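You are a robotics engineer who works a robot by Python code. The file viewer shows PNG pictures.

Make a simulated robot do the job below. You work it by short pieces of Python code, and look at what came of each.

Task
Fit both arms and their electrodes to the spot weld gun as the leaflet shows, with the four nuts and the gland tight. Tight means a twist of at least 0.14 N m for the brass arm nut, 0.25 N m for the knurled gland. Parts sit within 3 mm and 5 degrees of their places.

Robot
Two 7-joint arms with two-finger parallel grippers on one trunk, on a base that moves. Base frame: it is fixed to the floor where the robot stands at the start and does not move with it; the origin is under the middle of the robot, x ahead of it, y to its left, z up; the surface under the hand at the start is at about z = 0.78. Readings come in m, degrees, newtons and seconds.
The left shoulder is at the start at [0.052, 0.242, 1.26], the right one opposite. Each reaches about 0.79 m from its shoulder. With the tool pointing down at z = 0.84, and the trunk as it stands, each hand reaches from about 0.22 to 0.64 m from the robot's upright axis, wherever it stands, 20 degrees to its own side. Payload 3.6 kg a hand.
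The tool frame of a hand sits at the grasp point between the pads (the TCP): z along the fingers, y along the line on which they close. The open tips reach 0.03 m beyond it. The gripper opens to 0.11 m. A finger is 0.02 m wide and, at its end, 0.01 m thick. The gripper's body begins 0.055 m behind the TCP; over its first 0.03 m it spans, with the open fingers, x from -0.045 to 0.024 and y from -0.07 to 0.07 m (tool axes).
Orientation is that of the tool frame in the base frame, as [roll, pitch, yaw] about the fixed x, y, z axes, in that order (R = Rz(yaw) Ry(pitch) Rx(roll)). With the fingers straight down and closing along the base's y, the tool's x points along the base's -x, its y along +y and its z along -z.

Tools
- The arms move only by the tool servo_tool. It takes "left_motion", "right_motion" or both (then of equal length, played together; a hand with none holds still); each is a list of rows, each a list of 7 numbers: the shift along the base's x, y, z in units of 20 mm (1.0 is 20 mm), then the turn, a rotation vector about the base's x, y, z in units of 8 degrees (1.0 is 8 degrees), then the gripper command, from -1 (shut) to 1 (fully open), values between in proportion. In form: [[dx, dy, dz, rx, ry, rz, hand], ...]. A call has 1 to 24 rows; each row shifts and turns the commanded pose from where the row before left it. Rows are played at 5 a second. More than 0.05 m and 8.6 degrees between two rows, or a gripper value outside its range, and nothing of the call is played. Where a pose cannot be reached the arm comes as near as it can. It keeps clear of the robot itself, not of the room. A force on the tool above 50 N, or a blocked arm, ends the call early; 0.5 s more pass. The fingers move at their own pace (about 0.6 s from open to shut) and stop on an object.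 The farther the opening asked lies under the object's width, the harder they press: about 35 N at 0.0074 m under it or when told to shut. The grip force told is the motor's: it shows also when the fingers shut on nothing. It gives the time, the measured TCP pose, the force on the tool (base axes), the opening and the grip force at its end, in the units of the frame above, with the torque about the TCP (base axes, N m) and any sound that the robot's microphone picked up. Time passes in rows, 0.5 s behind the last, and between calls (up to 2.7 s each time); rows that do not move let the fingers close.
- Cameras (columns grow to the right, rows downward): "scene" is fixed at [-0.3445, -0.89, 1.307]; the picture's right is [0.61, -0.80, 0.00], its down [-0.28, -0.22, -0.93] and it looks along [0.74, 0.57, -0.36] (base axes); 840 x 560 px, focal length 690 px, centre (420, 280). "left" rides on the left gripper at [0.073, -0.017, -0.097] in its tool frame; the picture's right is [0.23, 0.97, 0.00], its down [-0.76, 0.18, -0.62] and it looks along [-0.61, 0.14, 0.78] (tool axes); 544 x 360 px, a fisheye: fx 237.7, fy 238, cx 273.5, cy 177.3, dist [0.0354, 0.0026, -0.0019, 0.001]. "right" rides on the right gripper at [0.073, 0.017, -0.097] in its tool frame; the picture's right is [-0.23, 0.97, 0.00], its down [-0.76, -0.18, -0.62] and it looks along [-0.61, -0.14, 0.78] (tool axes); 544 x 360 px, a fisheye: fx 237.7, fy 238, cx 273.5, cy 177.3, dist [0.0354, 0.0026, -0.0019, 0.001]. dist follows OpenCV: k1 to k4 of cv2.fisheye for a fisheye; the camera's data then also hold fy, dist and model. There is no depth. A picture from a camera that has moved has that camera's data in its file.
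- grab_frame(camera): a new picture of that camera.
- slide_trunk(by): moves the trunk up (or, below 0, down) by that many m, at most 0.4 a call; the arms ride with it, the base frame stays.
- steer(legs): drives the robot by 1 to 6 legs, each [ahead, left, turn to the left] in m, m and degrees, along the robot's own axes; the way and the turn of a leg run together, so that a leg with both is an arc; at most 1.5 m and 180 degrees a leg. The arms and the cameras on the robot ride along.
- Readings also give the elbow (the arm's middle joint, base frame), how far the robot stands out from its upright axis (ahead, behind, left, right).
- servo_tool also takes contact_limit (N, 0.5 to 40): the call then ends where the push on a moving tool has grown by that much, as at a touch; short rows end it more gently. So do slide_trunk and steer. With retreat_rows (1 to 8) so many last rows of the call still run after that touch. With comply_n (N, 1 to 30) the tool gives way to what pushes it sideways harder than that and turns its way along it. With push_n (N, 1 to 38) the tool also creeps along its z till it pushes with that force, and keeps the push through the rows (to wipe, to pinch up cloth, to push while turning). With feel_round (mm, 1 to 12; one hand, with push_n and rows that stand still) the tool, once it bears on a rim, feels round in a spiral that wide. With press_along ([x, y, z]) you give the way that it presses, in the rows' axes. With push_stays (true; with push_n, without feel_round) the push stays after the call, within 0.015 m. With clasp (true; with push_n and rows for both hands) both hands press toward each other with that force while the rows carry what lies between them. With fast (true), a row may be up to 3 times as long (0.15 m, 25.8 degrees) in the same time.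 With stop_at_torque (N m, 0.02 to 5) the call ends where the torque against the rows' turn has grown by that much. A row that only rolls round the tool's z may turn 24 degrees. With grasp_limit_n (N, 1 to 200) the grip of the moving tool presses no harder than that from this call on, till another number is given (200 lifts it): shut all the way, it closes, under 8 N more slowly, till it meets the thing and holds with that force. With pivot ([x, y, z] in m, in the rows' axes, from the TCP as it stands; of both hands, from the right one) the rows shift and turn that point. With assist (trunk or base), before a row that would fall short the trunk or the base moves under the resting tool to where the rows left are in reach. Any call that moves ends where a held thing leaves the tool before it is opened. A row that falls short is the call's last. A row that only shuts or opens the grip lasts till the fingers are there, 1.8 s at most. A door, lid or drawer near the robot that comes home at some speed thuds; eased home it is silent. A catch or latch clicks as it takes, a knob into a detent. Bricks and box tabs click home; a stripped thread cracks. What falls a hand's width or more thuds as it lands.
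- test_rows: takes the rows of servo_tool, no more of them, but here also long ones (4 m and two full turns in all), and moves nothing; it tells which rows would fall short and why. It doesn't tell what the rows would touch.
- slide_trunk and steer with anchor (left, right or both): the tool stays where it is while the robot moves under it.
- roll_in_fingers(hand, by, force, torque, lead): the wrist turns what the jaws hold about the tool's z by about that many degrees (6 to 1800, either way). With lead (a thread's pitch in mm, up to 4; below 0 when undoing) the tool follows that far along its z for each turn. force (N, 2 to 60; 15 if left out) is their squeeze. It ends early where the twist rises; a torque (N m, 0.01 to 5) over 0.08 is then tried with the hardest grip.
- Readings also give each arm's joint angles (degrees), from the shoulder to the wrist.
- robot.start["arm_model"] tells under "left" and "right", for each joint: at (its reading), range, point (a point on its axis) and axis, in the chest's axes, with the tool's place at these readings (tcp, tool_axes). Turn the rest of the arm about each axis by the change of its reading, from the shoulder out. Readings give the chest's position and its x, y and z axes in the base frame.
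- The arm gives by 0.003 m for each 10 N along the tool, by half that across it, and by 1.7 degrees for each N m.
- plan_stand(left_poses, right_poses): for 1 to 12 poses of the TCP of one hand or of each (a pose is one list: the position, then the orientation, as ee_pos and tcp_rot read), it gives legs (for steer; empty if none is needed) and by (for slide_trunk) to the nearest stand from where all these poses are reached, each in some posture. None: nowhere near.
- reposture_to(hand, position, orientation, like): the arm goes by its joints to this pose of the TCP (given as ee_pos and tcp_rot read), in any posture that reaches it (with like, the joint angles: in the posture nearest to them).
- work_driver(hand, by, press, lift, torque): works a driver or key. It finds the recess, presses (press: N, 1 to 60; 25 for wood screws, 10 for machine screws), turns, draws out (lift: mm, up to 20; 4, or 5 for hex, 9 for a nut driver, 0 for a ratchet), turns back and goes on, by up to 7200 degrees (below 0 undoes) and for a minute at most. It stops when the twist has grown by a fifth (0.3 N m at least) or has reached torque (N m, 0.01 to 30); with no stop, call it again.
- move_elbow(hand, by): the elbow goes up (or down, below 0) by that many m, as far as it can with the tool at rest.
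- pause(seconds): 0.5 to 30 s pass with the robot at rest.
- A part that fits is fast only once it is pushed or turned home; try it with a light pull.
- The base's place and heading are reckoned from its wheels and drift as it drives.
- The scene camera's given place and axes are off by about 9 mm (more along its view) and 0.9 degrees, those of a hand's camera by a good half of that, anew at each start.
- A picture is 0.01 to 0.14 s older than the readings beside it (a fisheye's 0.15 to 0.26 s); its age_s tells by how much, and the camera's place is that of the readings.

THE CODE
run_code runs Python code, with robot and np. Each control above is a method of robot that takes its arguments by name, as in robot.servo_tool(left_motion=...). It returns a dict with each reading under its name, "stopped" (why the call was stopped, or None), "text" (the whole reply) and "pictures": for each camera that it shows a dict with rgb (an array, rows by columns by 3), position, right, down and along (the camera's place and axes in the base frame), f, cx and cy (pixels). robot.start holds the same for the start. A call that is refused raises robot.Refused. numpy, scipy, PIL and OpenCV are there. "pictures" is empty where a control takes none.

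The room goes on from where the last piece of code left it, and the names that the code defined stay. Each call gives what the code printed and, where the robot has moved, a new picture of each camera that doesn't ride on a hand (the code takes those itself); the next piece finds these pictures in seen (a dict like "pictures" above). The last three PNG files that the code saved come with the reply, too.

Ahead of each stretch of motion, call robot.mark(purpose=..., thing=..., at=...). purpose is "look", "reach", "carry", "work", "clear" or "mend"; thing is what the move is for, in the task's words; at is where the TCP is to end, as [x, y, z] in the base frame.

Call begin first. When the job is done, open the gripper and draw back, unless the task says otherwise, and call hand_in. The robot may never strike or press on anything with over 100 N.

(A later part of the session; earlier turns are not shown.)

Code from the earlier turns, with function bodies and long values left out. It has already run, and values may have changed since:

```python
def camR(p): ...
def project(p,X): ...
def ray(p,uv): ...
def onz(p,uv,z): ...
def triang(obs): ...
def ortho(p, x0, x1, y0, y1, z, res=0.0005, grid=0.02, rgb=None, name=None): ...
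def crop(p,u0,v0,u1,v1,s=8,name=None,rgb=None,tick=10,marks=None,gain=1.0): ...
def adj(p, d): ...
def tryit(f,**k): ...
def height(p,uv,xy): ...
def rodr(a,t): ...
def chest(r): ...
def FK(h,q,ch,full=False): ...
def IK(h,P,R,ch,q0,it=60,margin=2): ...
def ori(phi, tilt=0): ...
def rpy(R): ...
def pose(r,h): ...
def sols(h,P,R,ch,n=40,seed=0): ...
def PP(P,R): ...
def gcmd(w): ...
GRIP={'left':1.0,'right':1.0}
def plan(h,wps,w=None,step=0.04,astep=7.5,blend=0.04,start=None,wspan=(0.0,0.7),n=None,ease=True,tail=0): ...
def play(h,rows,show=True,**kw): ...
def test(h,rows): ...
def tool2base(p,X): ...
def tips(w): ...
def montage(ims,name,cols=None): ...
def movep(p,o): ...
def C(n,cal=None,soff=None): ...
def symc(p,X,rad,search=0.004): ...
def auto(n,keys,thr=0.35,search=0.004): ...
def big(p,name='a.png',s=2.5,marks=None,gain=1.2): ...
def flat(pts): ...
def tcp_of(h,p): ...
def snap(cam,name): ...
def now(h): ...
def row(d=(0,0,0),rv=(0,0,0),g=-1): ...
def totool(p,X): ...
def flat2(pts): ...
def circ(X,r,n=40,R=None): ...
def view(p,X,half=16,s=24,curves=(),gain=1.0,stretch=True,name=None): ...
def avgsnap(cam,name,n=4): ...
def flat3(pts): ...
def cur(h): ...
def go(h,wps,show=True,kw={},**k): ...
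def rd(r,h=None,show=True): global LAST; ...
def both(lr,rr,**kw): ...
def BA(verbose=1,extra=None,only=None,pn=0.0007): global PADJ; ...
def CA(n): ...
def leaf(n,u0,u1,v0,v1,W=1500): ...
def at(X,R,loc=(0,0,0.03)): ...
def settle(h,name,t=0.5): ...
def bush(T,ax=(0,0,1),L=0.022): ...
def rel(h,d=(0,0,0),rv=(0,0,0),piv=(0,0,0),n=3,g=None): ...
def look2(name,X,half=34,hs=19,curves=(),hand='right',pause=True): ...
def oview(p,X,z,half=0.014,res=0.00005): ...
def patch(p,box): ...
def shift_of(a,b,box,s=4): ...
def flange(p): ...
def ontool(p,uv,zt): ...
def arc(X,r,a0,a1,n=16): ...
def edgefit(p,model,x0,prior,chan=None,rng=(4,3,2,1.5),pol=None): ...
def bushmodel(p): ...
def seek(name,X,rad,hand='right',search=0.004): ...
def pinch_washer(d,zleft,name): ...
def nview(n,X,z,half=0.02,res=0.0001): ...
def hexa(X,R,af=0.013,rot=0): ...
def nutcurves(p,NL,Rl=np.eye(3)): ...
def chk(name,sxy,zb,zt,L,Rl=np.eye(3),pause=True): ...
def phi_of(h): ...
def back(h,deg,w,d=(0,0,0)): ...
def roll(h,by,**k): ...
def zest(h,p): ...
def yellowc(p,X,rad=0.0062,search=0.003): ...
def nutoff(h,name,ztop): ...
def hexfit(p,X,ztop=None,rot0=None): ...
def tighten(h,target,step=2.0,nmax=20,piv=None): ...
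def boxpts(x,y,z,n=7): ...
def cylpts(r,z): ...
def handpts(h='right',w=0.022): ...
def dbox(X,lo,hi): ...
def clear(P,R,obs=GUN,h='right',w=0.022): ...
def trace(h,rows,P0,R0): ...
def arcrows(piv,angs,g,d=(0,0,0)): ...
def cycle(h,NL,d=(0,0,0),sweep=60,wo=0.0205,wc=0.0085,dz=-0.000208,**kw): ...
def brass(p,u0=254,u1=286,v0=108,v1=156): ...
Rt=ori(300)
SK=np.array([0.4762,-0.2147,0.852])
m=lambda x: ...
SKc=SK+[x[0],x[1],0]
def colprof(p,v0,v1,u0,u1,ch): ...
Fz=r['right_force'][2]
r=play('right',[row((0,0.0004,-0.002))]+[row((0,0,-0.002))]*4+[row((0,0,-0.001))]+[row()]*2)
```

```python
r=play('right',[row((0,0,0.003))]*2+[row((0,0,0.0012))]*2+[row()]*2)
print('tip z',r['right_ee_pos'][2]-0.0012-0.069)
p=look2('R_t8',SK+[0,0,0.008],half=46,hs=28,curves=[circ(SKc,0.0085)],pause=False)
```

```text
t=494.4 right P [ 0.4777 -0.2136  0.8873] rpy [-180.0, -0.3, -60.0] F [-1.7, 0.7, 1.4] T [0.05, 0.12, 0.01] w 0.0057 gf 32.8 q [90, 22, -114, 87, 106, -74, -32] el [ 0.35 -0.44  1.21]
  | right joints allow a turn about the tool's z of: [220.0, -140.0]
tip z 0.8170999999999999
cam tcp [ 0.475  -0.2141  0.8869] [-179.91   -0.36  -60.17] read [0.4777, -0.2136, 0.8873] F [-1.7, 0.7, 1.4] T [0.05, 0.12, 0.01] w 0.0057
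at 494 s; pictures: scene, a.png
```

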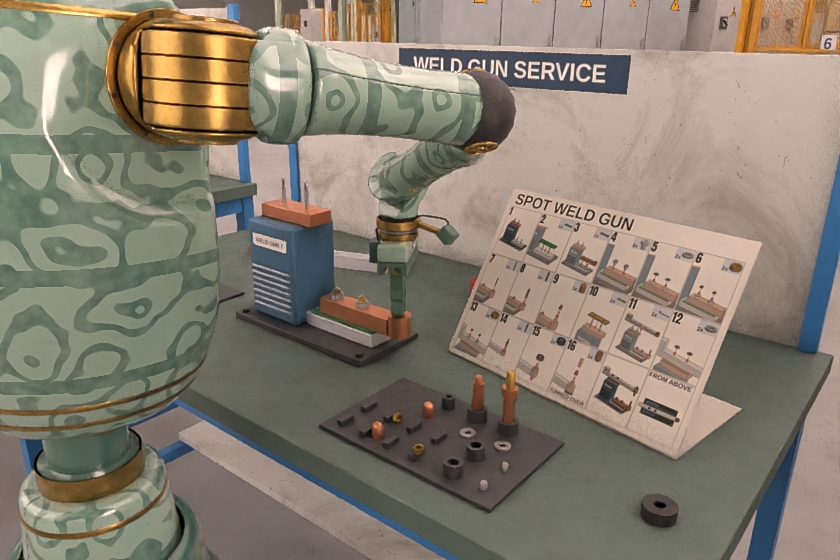

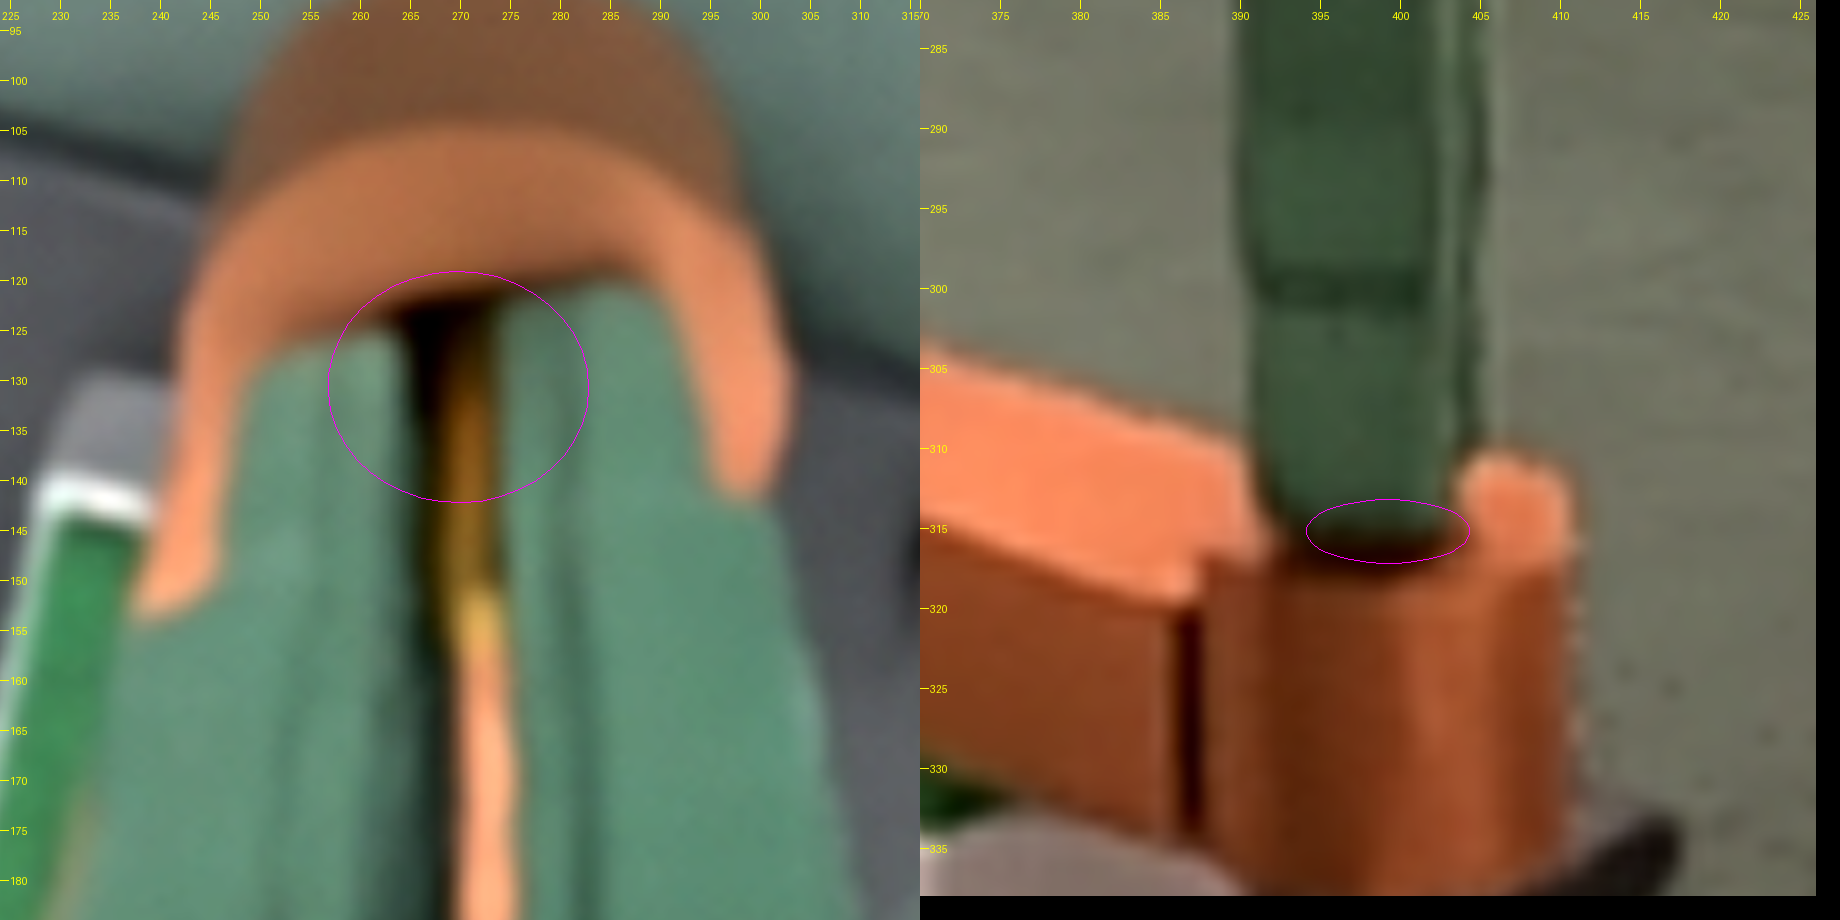

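```python
SH=np.array([0.3869,-0.4342,0.851])
P0,R0=cur('right')
robot.mark(purpose='clear',thing='brass water tube',at=(P0+[0,0,0.04]).tolist())
GRIP['right']=gcmd(0.03)
Ps=np.array([SH[0],SH[1],0.892])
rows=[row(g=gcmd(0.02)),row(g=gcmd(0.03))]+plan('right',[(P0+[0,0,0.06],Rt),(Ps+[0.005,0.015,0.045],Rt),(Ps,Rt)],start=(P0,R0),blend=0.025,step=0.035)
robot.mark(purpose='reach',thing='copper shank',at=[SH[0],SH[1],0.857])
r=play('right',rows)
p=look2('R_s0',SH-[0,0,0.02],half=60,hs=32,curves=[circ(SH,0.006),circ(SH-[0,0,0.01],0.008),circ(SH-[0,0,0.051],0.008)])
view(C('S8'),SK+[0,0,0.01],half=24,s=24,name='b.png')
```

```text
t=498.7 right P [ 0.3869 -0.4346  0.8956] rpy [180.0, 0.3, -60.0] F [0.6, -0.5, -0.5] T [0.0, 0.01, -0.01] w 0.0296 gf 0.0 q [91, 64, -118, 112, 96, -72, -48] el [ 0.21 -0.61  1.23]
  | right joints allow a turn about the tool's z of: [220.0, -120.0]
cam tcp [ 0.3861 -0.4345  0.893 ] [179.99   0.31 -60.07] read [0.387, -0.4345, 0.8956] F [-0.5, 0.1, -0.1] T [-0.01, -0.03, 0.0] w 0.0296
at 499 s; pictures: scene, a.png, b.png
```

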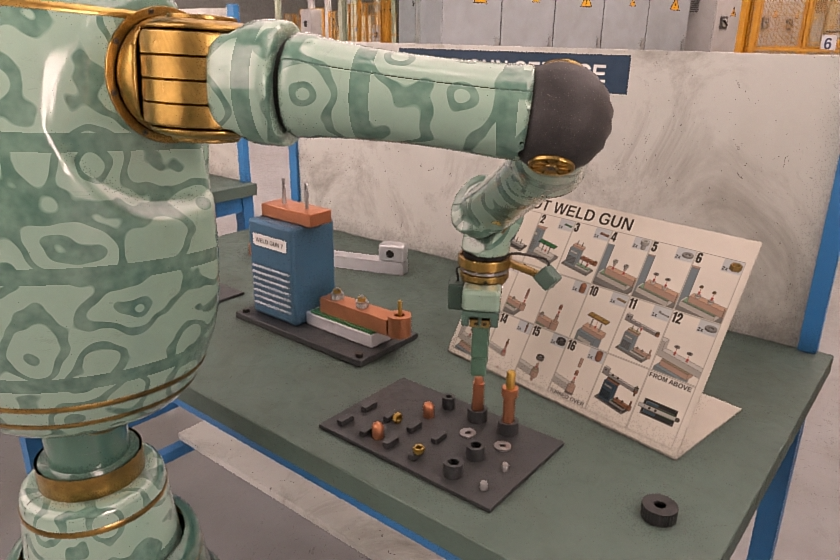

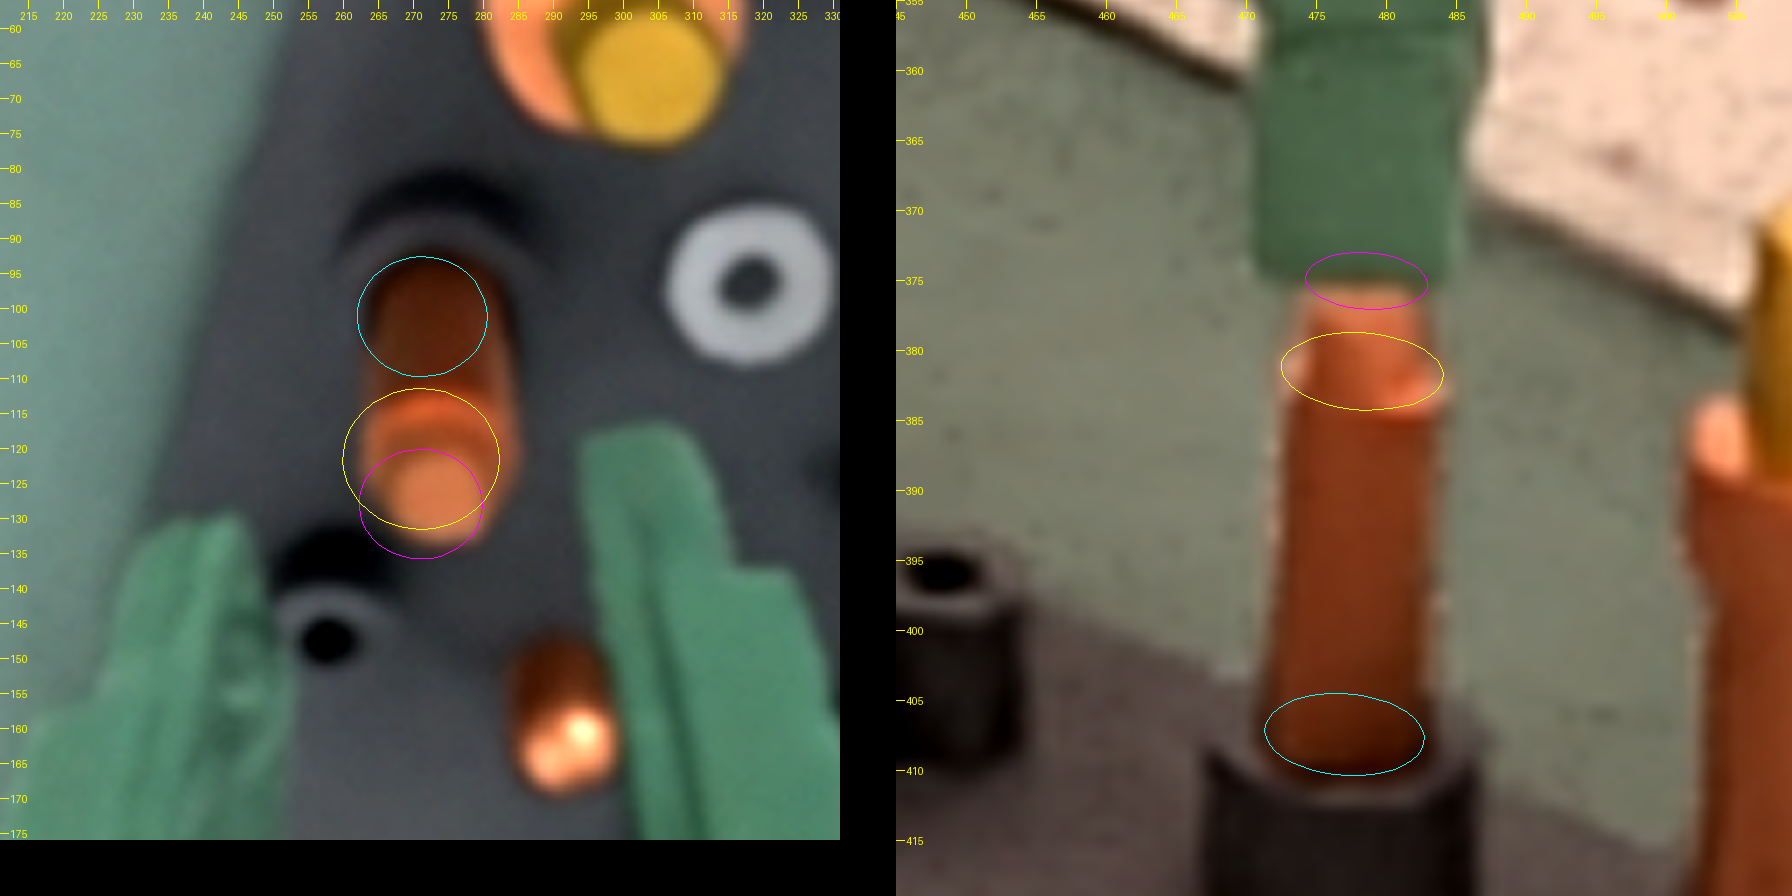

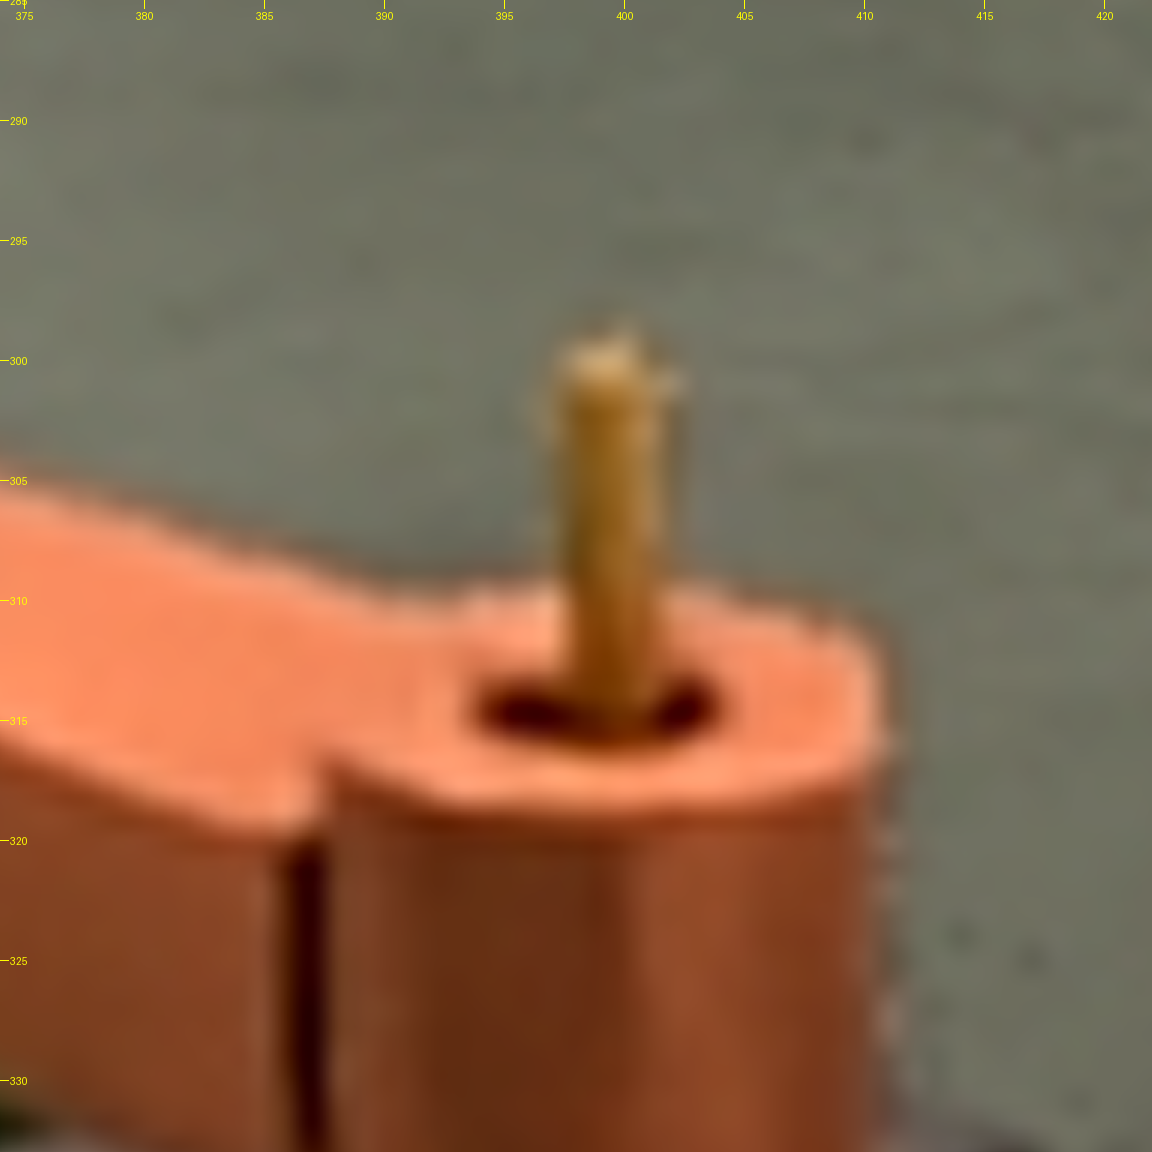

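```python
Y=onz(p,np.array([273.7,127.0]),0.851-0.0007); d=Y-p['tcp'][0]; print(Y,d)
P0,R0=cur('right')
Pg=P0+np.array([d[0],d[1],0]); Pg[2]=0.854
rows=plan('right',[(Pg,Rt)],start=(P0,R0),step=0.014,w=0.025)
r=play('right',rows+[row(g=gcmd(0.025))]+[row(g=-1)]*3,grasp_limit_n=200)
p=look2('R_s1',SH-[0,0,0.025],half=60,hs=32,curves=[circ(SH,0.006),circ(SH-[0,0,0.01],0.008),circ(SH-[0,0,0.051],0.008)],pause=False)
```

```text
[ 0.38537997 -0.43522955  0.8503    ] [-0.00075624 -0.00073444 -0.04269812]
t=501.5 right P [ 0.3866 -0.436   0.8523] rpy [-179.6, 0.0, -59.5] F [-0.5, 0.7, -0.3] T [0.0, 0.02, 0.01] w 0.0155 gf 34.7 q [88, 61, -121, 107, 90, -64, -50] el [ 0.22 -0.6   1.21]
  | right joints allow a turn about the tool's z of: [220.0, -120.0]
cam tcp [ 0.385  -0.4349  0.8516] [-179.58   -0.1   -59.57] read [0.3866, -0.436, 0.8523] F [-0.5, 0.7, -0.3] T [0.0, 0.02, 0.01] w 0.0155
at 502 s; pictures: scene, a.png
```

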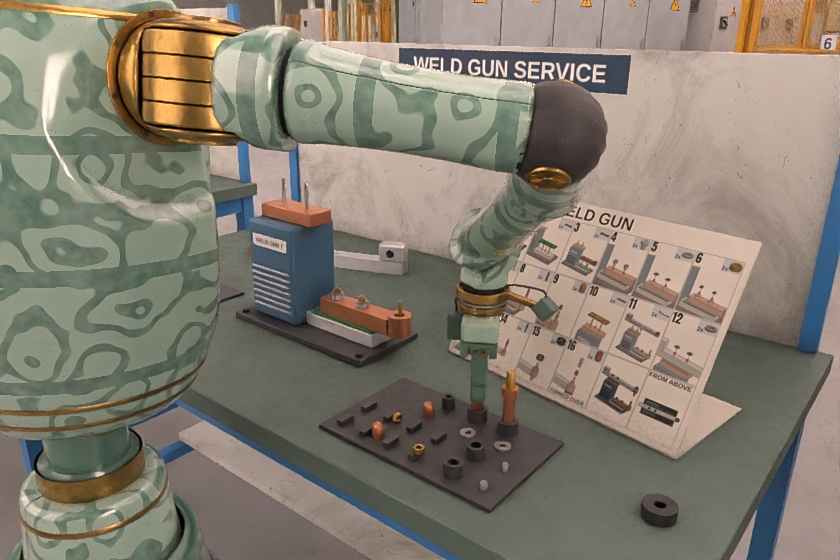

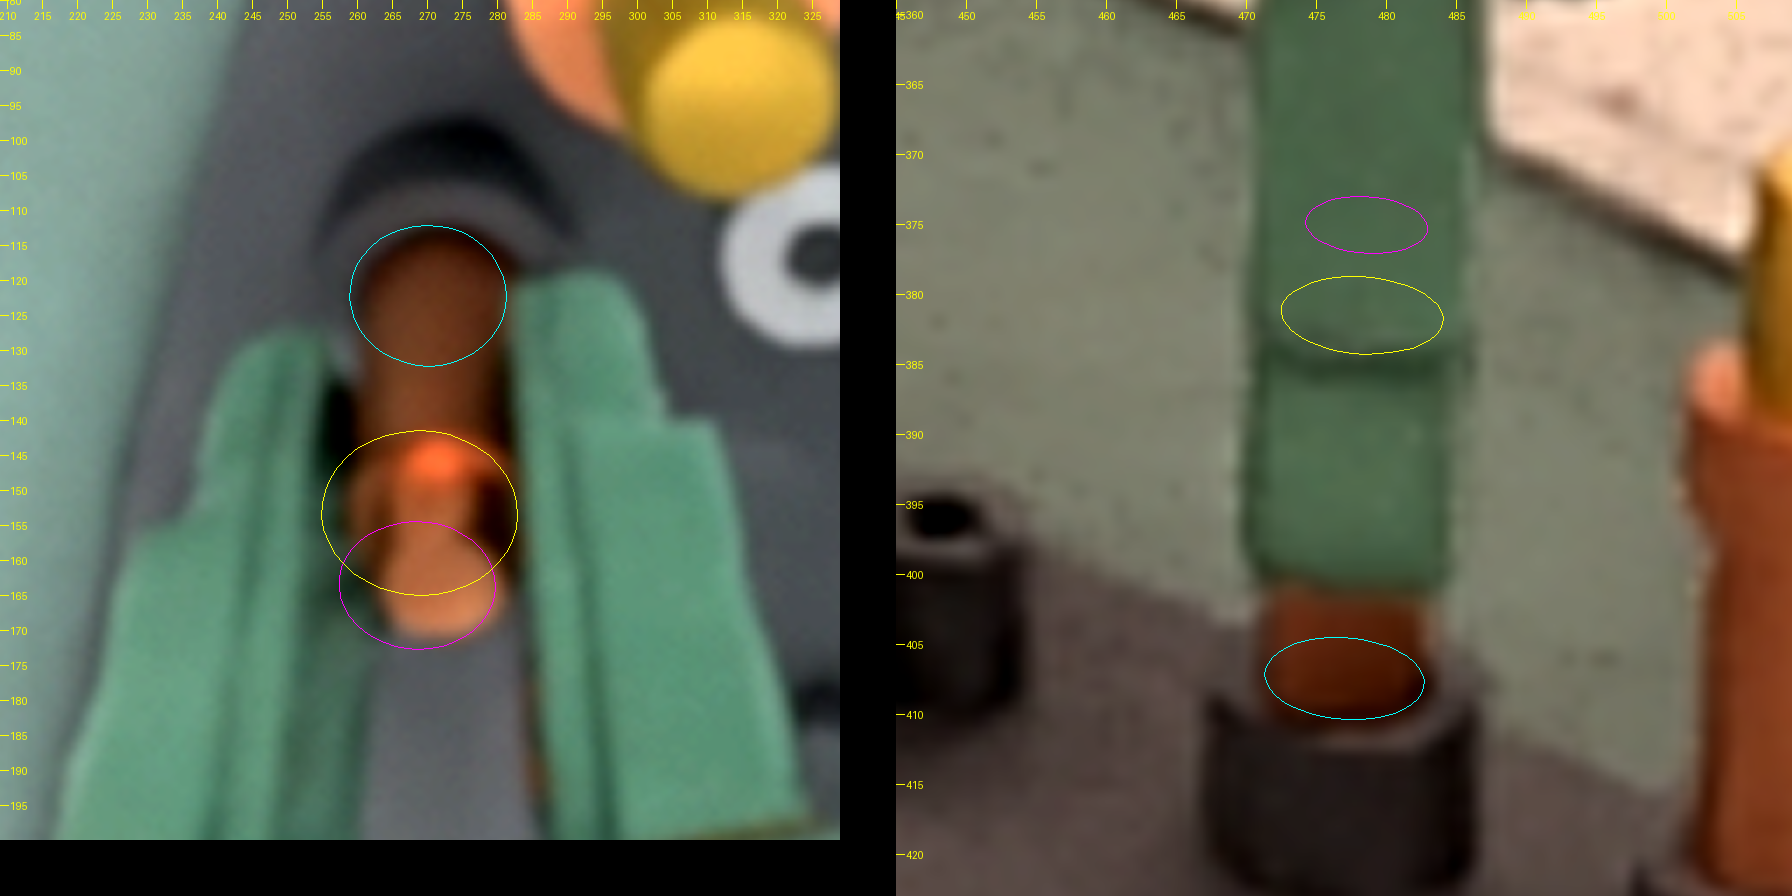

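```python
P0,R0=cur('right')
Pk=np.array([0.4768,-0.2145,0.953])
robot.mark(purpose='carry',thing='copper shank',at=[0.4768,-0.2145,0.896])
rows=plan('right',[(P0+[0,0,0.085],Rt),(Pk+[-0.008,-0.02,0.025],Rt),(Pk,Rt)],start=(P0,R0),blend=0.035,step=0.032)
r=play('right',rows)
p=settle('right','R_s2'); B=tool2base(p,[0,0,0.067])
m=lambda x:[arc(SK+[x[0],x[1],0],x[2],-200,40)]
x,e=edgefit(p,m,[0.001,0.0,0.0198],[0.003,0.003,0.0002]); SKc=SK+[x[0],x[1],0]; print(x.round(4),e,SKc,'B',B)
p=look2('R_s2',SK+[0,0,0.022],half=46,hs=28,curves=m(x)+[circ(SKc,0.0085),circ(B,0.008),circ(np.r_[SKc[:2],0.8785],0.0035)],pause=False)
```

```text
t=504.7 right P [ 0.4792 -0.2155  0.9541] rpy [179.9, -0.1, -60.1] F [0.7, -0.4, -1.1] T [-0.02, 0.01, 0.03] w 0.0155 gf 35.4 q [96, 24, -113, 92, 113, -80, -30] el [ 0.35 -0.45  1.25]
  | right joints allow a turn about the tool's z of: [220.0, -150.0]
[0.0009 0.0003 0.0199] 0.24 [ 0.47710578 -0.21440426  0.852     ] B [ 0.4780999  -0.21648774  0.88573901]
cam tcp [ 0.4781 -0.2163  0.9527] [179.91  -0.1  -60.2 ] read [0.4792, -0.2157, 0.9542] F [-0.8, 0.3, -1.4] T [0.01, 0.02, 0.01] w 0.0155
at 505 s; pictures: scene, a.png
```

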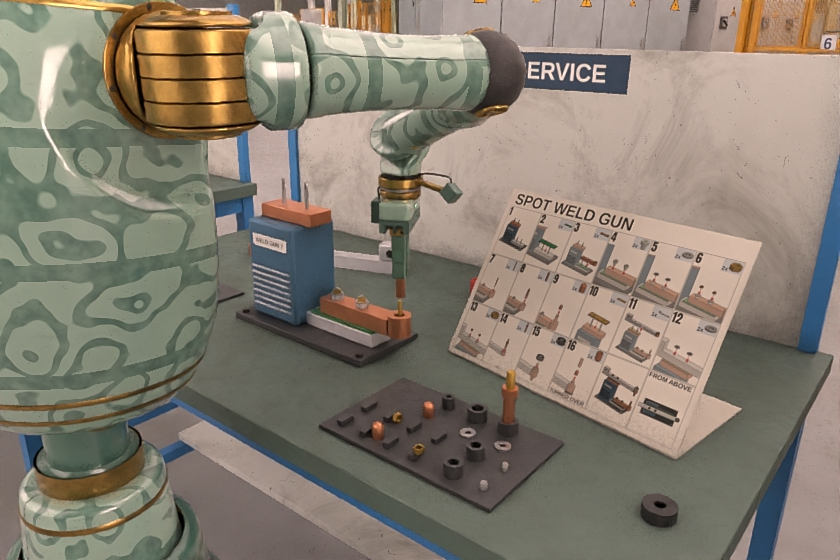

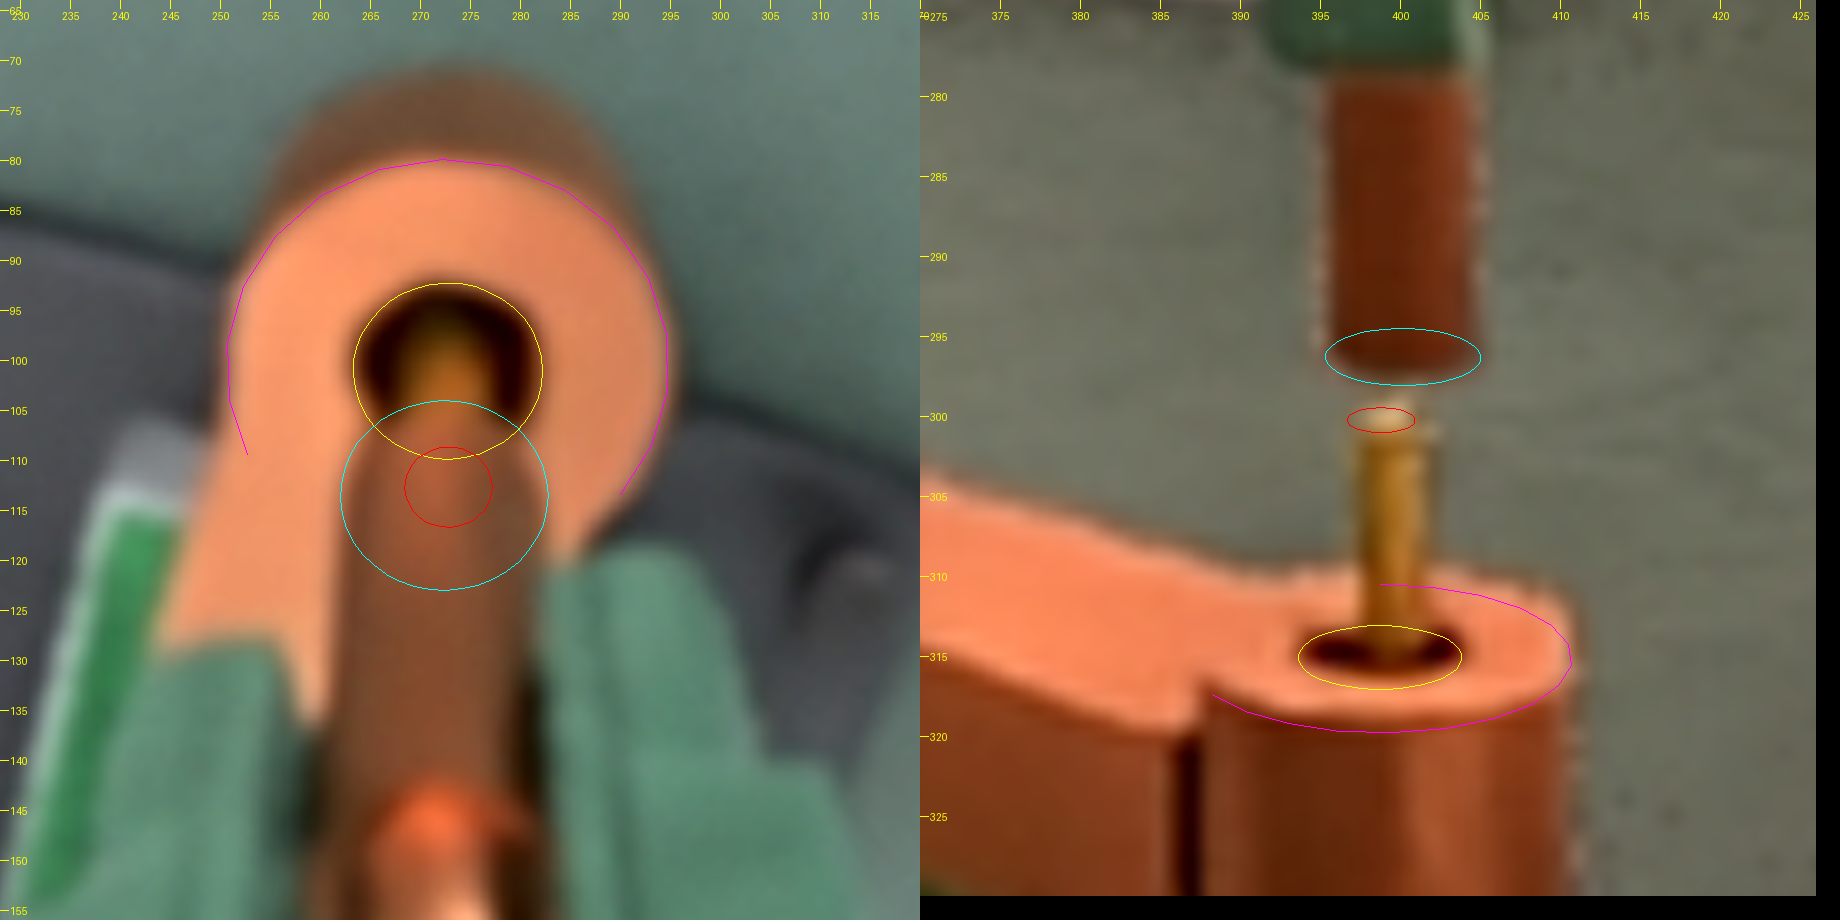

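```python
rows=[row((-0.0006,0.0013,-0.001)),row((-0.0003,0.0006,-0.003))]+[row((0,0,-0.003))]*2+[row((0,0,-0.005))]*4+[row((0,0,-0.003))]*11
r=play('right',rows,contact_limit=5)
print('bottom z',r['right_ee_pos'][2]-0.0012-0.067)
p=look2('R_s3',SK+[0,0,0.012],half=46,hs=28,curves=[circ(SKc,0.0085)],pause=False)
```

```text
t=508.9 right P [ 0.4773 -0.2134  0.9063] rpy [179.8, -0.4, -60.1] F [0.8, -2.7, -0.9] T [-0.17, -0.08, 0.02] w 0.0155 gf 34.5 q [91, 22, -115, 87, 108, -75, -32] el [ 0.35 -0.44  1.23]
  | right joints allow a turn about the tool's z of: [220.0, -140.0]
  | stopped in row 16 (right hand): the force on the tool changed by as much as was asked; the commanded pose now lies on the row's line, as far along as the tool got
bottom z 0.8381000000000001
cam tcp [ 0.4769 -0.2145  0.9058] [179.95  -0.48 -60.23] read [0.4773, -0.2134, 0.9063] F [0.8, -2.7, -0.9] T [-0.17, -0.08, 0.02] w 0.0155
at 509 s; pictures: scene, a.png
```

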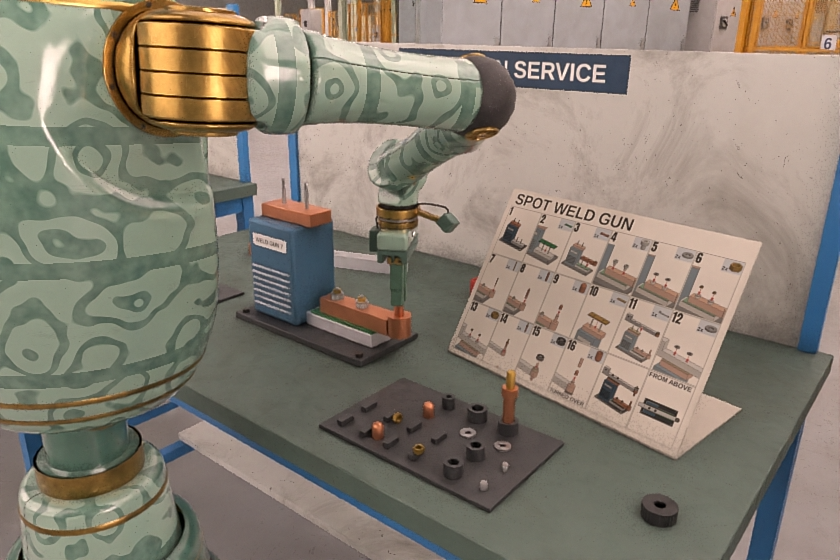

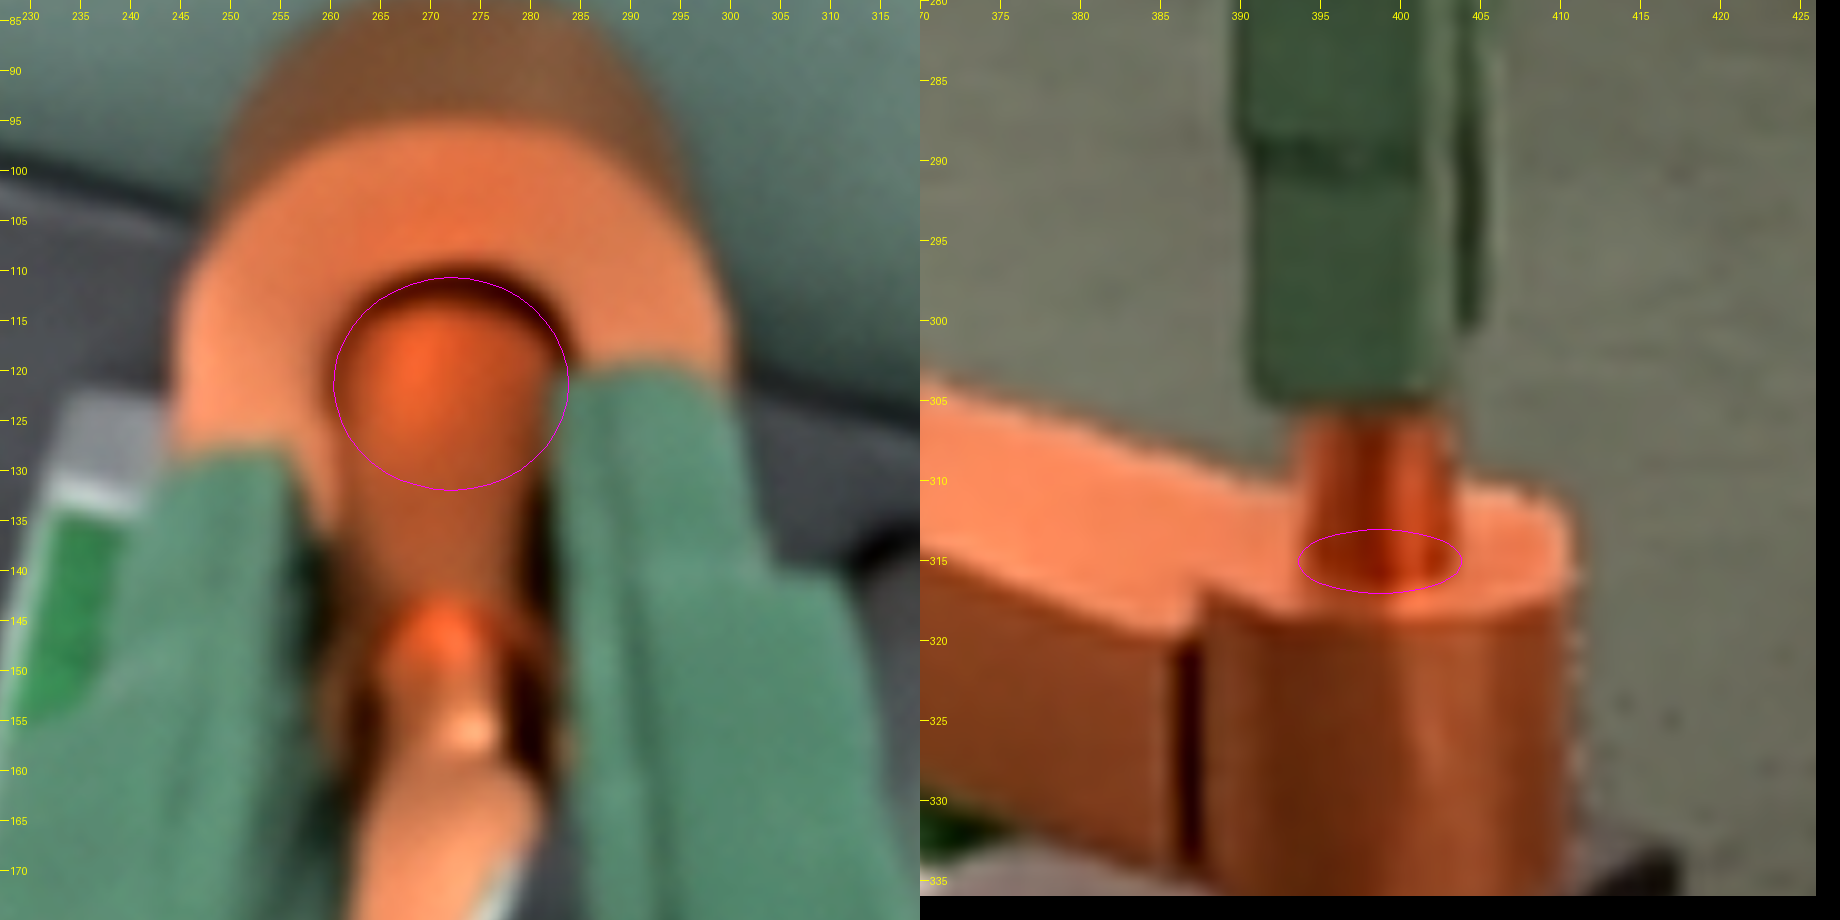

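```python
robot.mark(purpose='work',thing='copper shank',at=[0.4772,-0.2145,0.896])
rows=[row((0.0003,-0.0009,-0.001))]+[row((0,0,-0.002))]*10
r=play('right',rows,contact_limit=14)
print('bottom z',r['right_ee_pos'][2]-0.0012-0.067)
p=look2('R_s4',SK+[0,0,0.012],half=46,hs=28,curves=[circ(SKc,0.0085)],pause=False)
```

```text
t=511.2 right P [ 0.4768 -0.2141  0.8985] rpy [179.8, -0.4, -60.1] F [-1.7, -1.7, 1.1] T [-0.08, -0.02, 0.02] w 0.0155 gf 34.4 q [90, 22, -115, 86, 107, -75, -32] el [ 0.35 -0.43  1.22]
  | right joints allow a turn about the tool's z of: [220.0, -140.0]
  | stopped in row 9 (right hand): the force on the tool changed by as much as was asked; the commanded pose now lies on the row's line, as far along as the tool got
bottom z 0.8303
cam tcp [ 0.4773 -0.2134  0.8974] [179.79  -0.51 -60.13] read [0.4768, -0.2141, 0.8985] F [-1.7, -1.7, 1.1] T [-0.08, -0.02, 0.02] w 0.0155
at 511 s; pictures: scene, a.png
```

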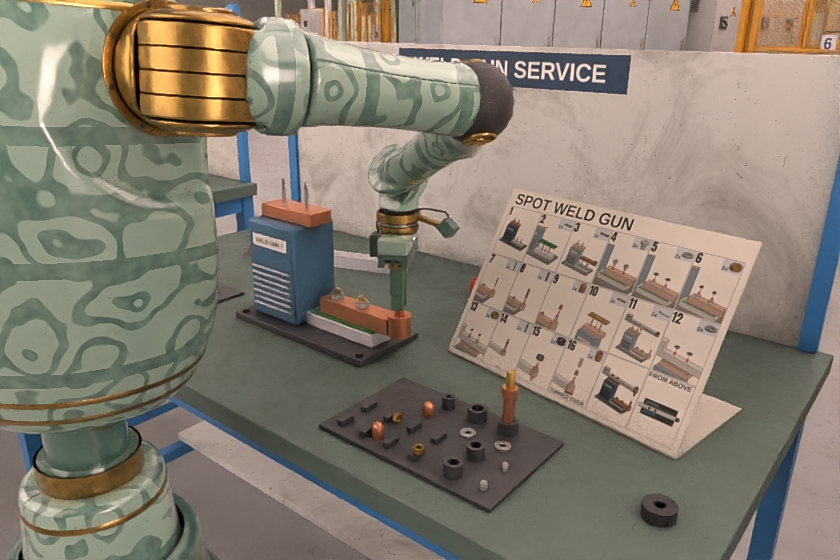

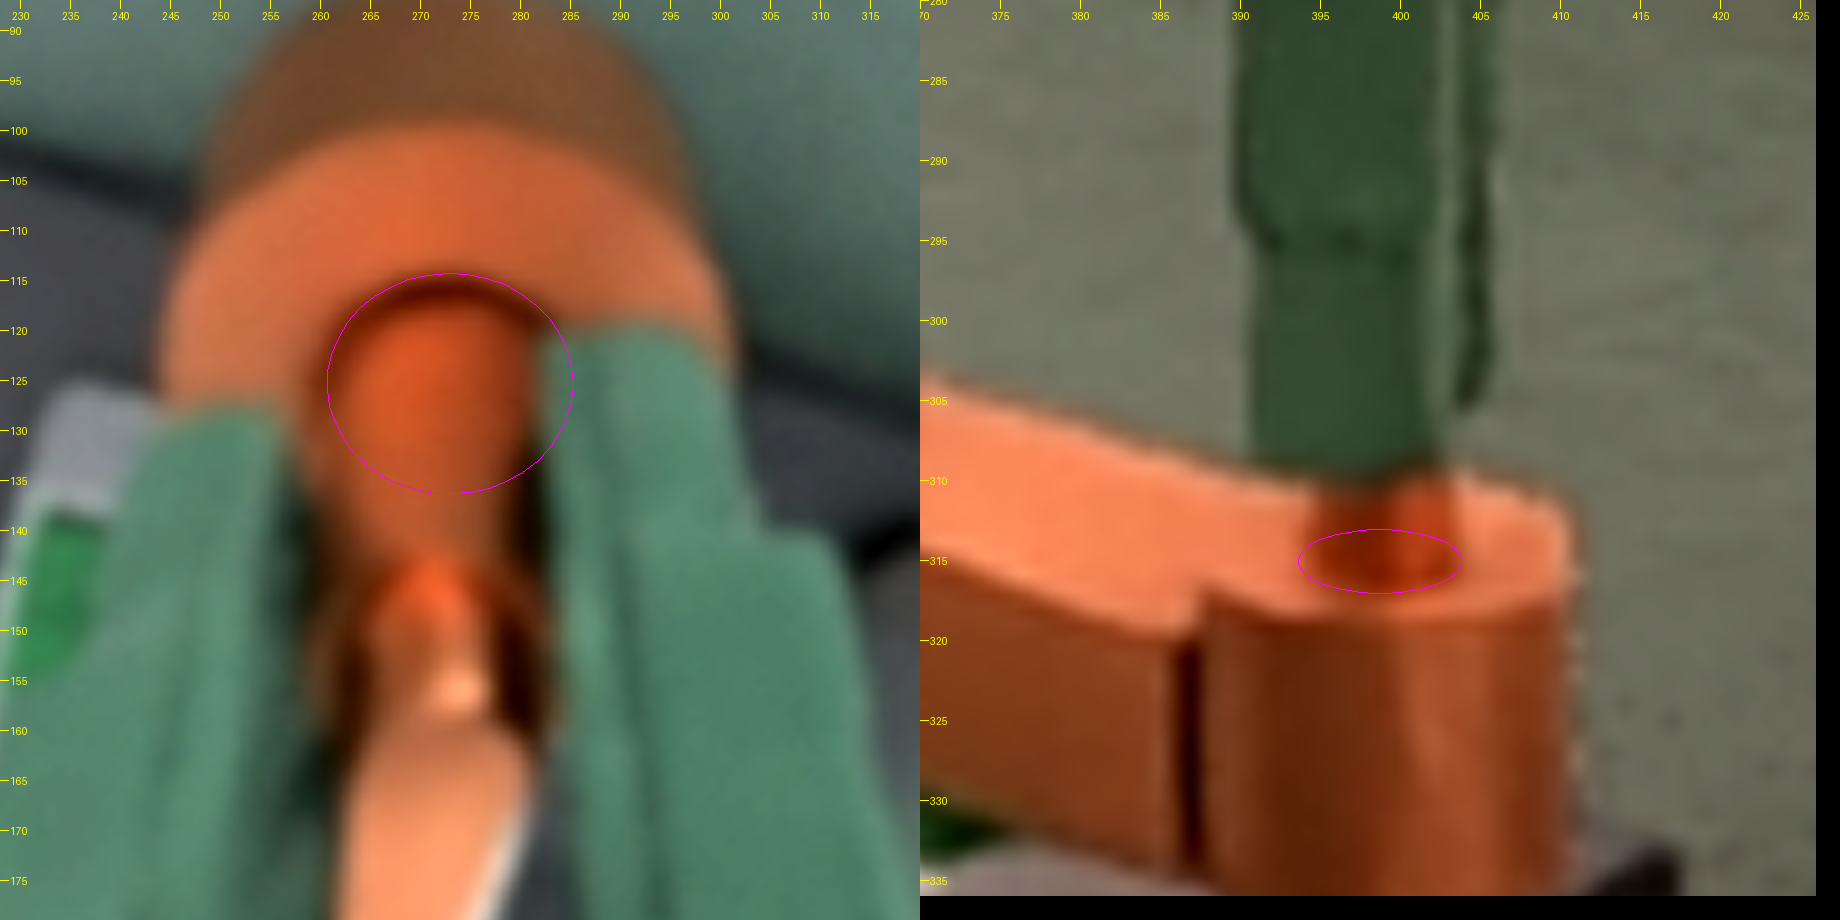

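```python
r=play('right',[row((-0.0003,-0.0003,-0.002))]+[row((0,0,-0.002))]*4+[row()]*2)
print('bottom z',r['right_ee_pos'][2]-0.0012-0.067)
p=look2('R_s5',SK+[0,0,0.012],half=46,hs=28,curves=[circ(SKc,0.0085)],pause=False)
```

```text
t=512.6 right P [ 0.4779 -0.2135  0.8962] rpy [179.8, -0.1, -60.1] F [-0.5, -4.1, 19.6] T [-0.13, 0.09, 0.02] w 0.0155 gf 35.0 q [89, 22, -114, 86, 107, -75, -33] el [ 0.35 -0.44  1.22]
  | right joints allow a turn about the tool's z of: [220.0, -140.0]
bottom z 0.8280000000000001
cam tcp [ 0.476  -0.2142  0.8968] [179.76  -0.17 -60.05] read [0.4779, -0.2135, 0.8962] F [-0.5, -4.1, 19.6] T [-0.13, 0.09, 0.02] w 0.0155
at 513 s; pictures: scene, a.png
```

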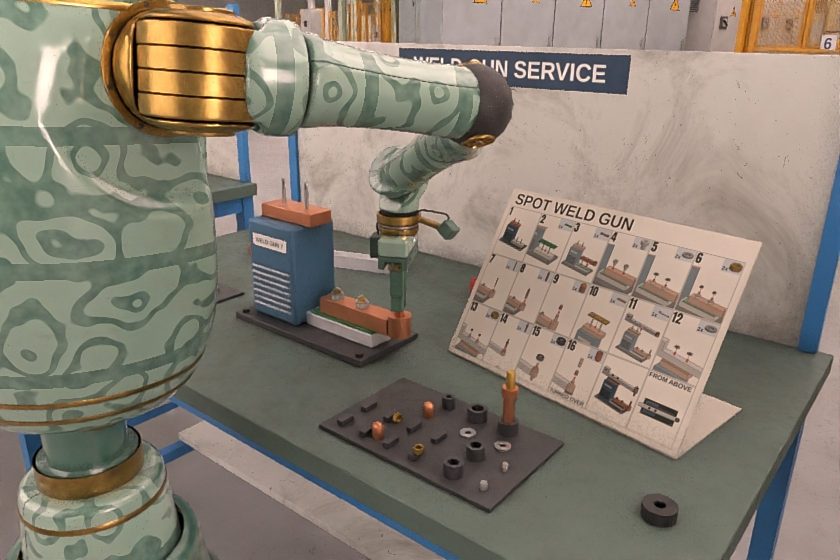

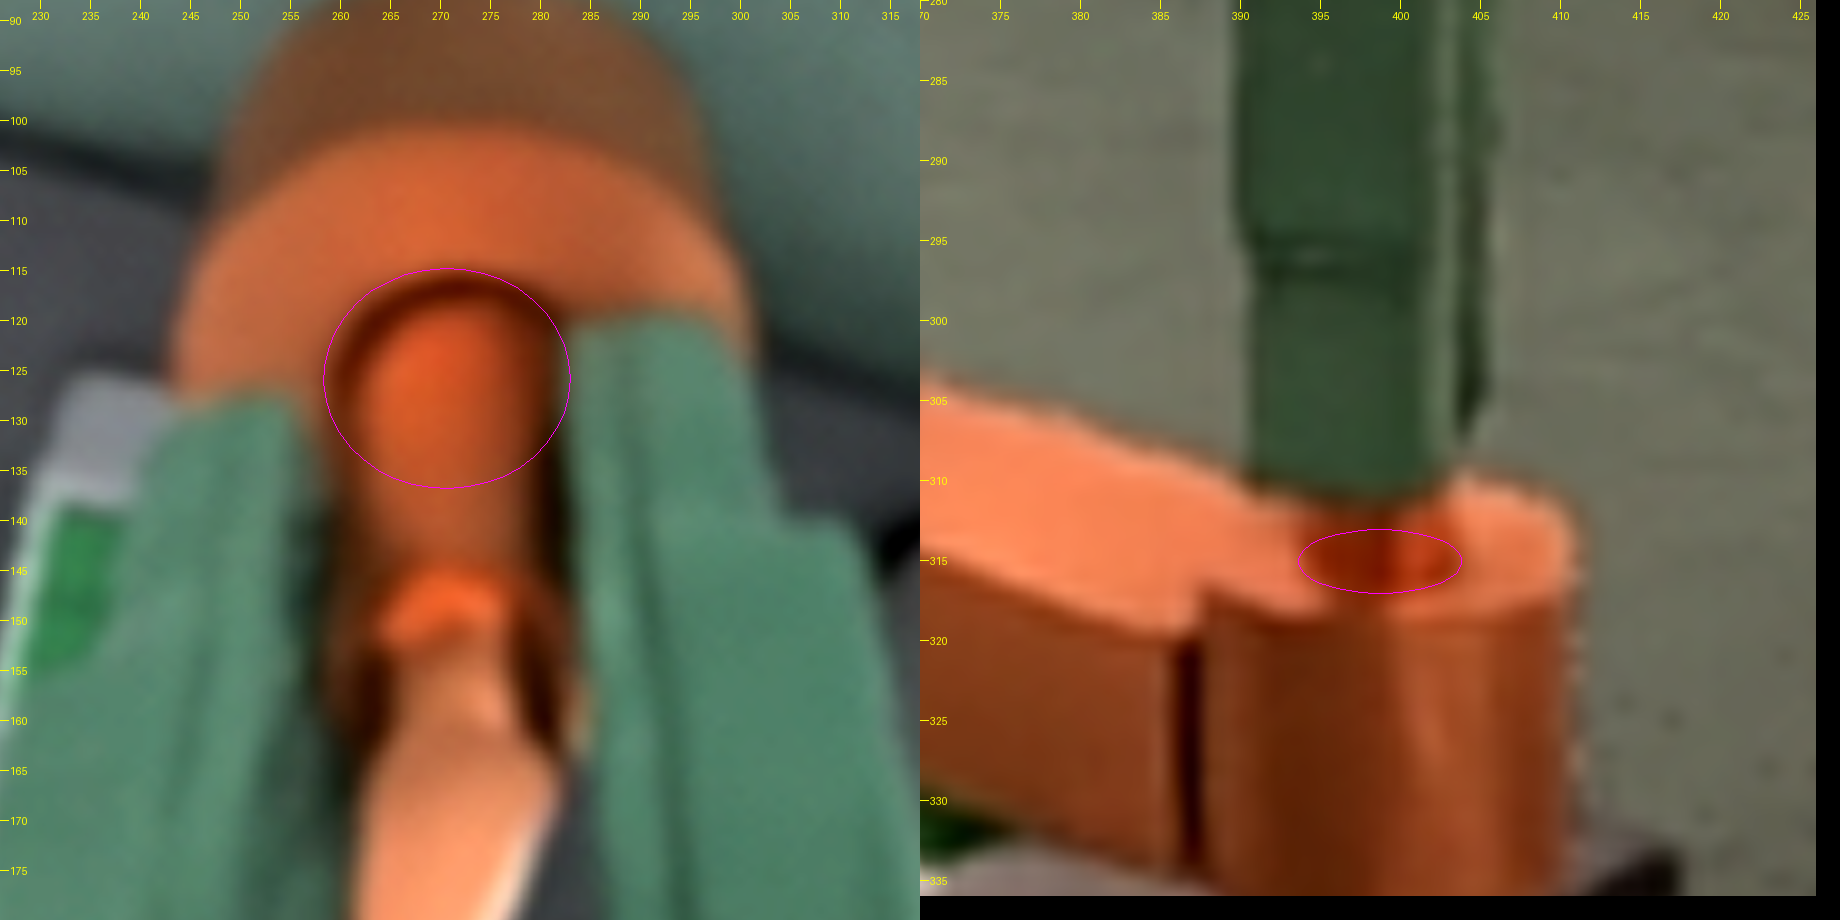

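```python
r=play('right',[row((0,-0.0003,0.0035))]*2+[row((0,0,0.0012))]*4+[row()]*2)
print('bottom z',r['right_ee_pos'][2]-0.0012-0.067)
p=look2('R_s6',SK+[0,0,0.012],half=46,hs=28,curves=[circ(SKc,0.0085)],pause=False)
```

```text
t=514.5 right P [ 0.479  -0.2142  0.9005] rpy [179.7, 0.2, -60.1] F [0.0, 1.0, -0.8] T [0.02, 0.03, 0.0] w 0.0155 gf 34.5 q [90, 22, -114, 86, 108, -75, -33] el [ 0.35 -0.43  1.22]
  | right joints allow a turn about the tool's z of: [220.0, -140.0]
bottom z 0.8323
cam tcp [ 0.4769 -0.2148  0.899 ] [179.66   0.15 -60.18] read [0.479, -0.2142, 0.9005] F [0.0, 1.0, -0.8] T [0.02, 0.03, 0.0] w 0.0155
at 514 s; pictures: scene, a.png
```

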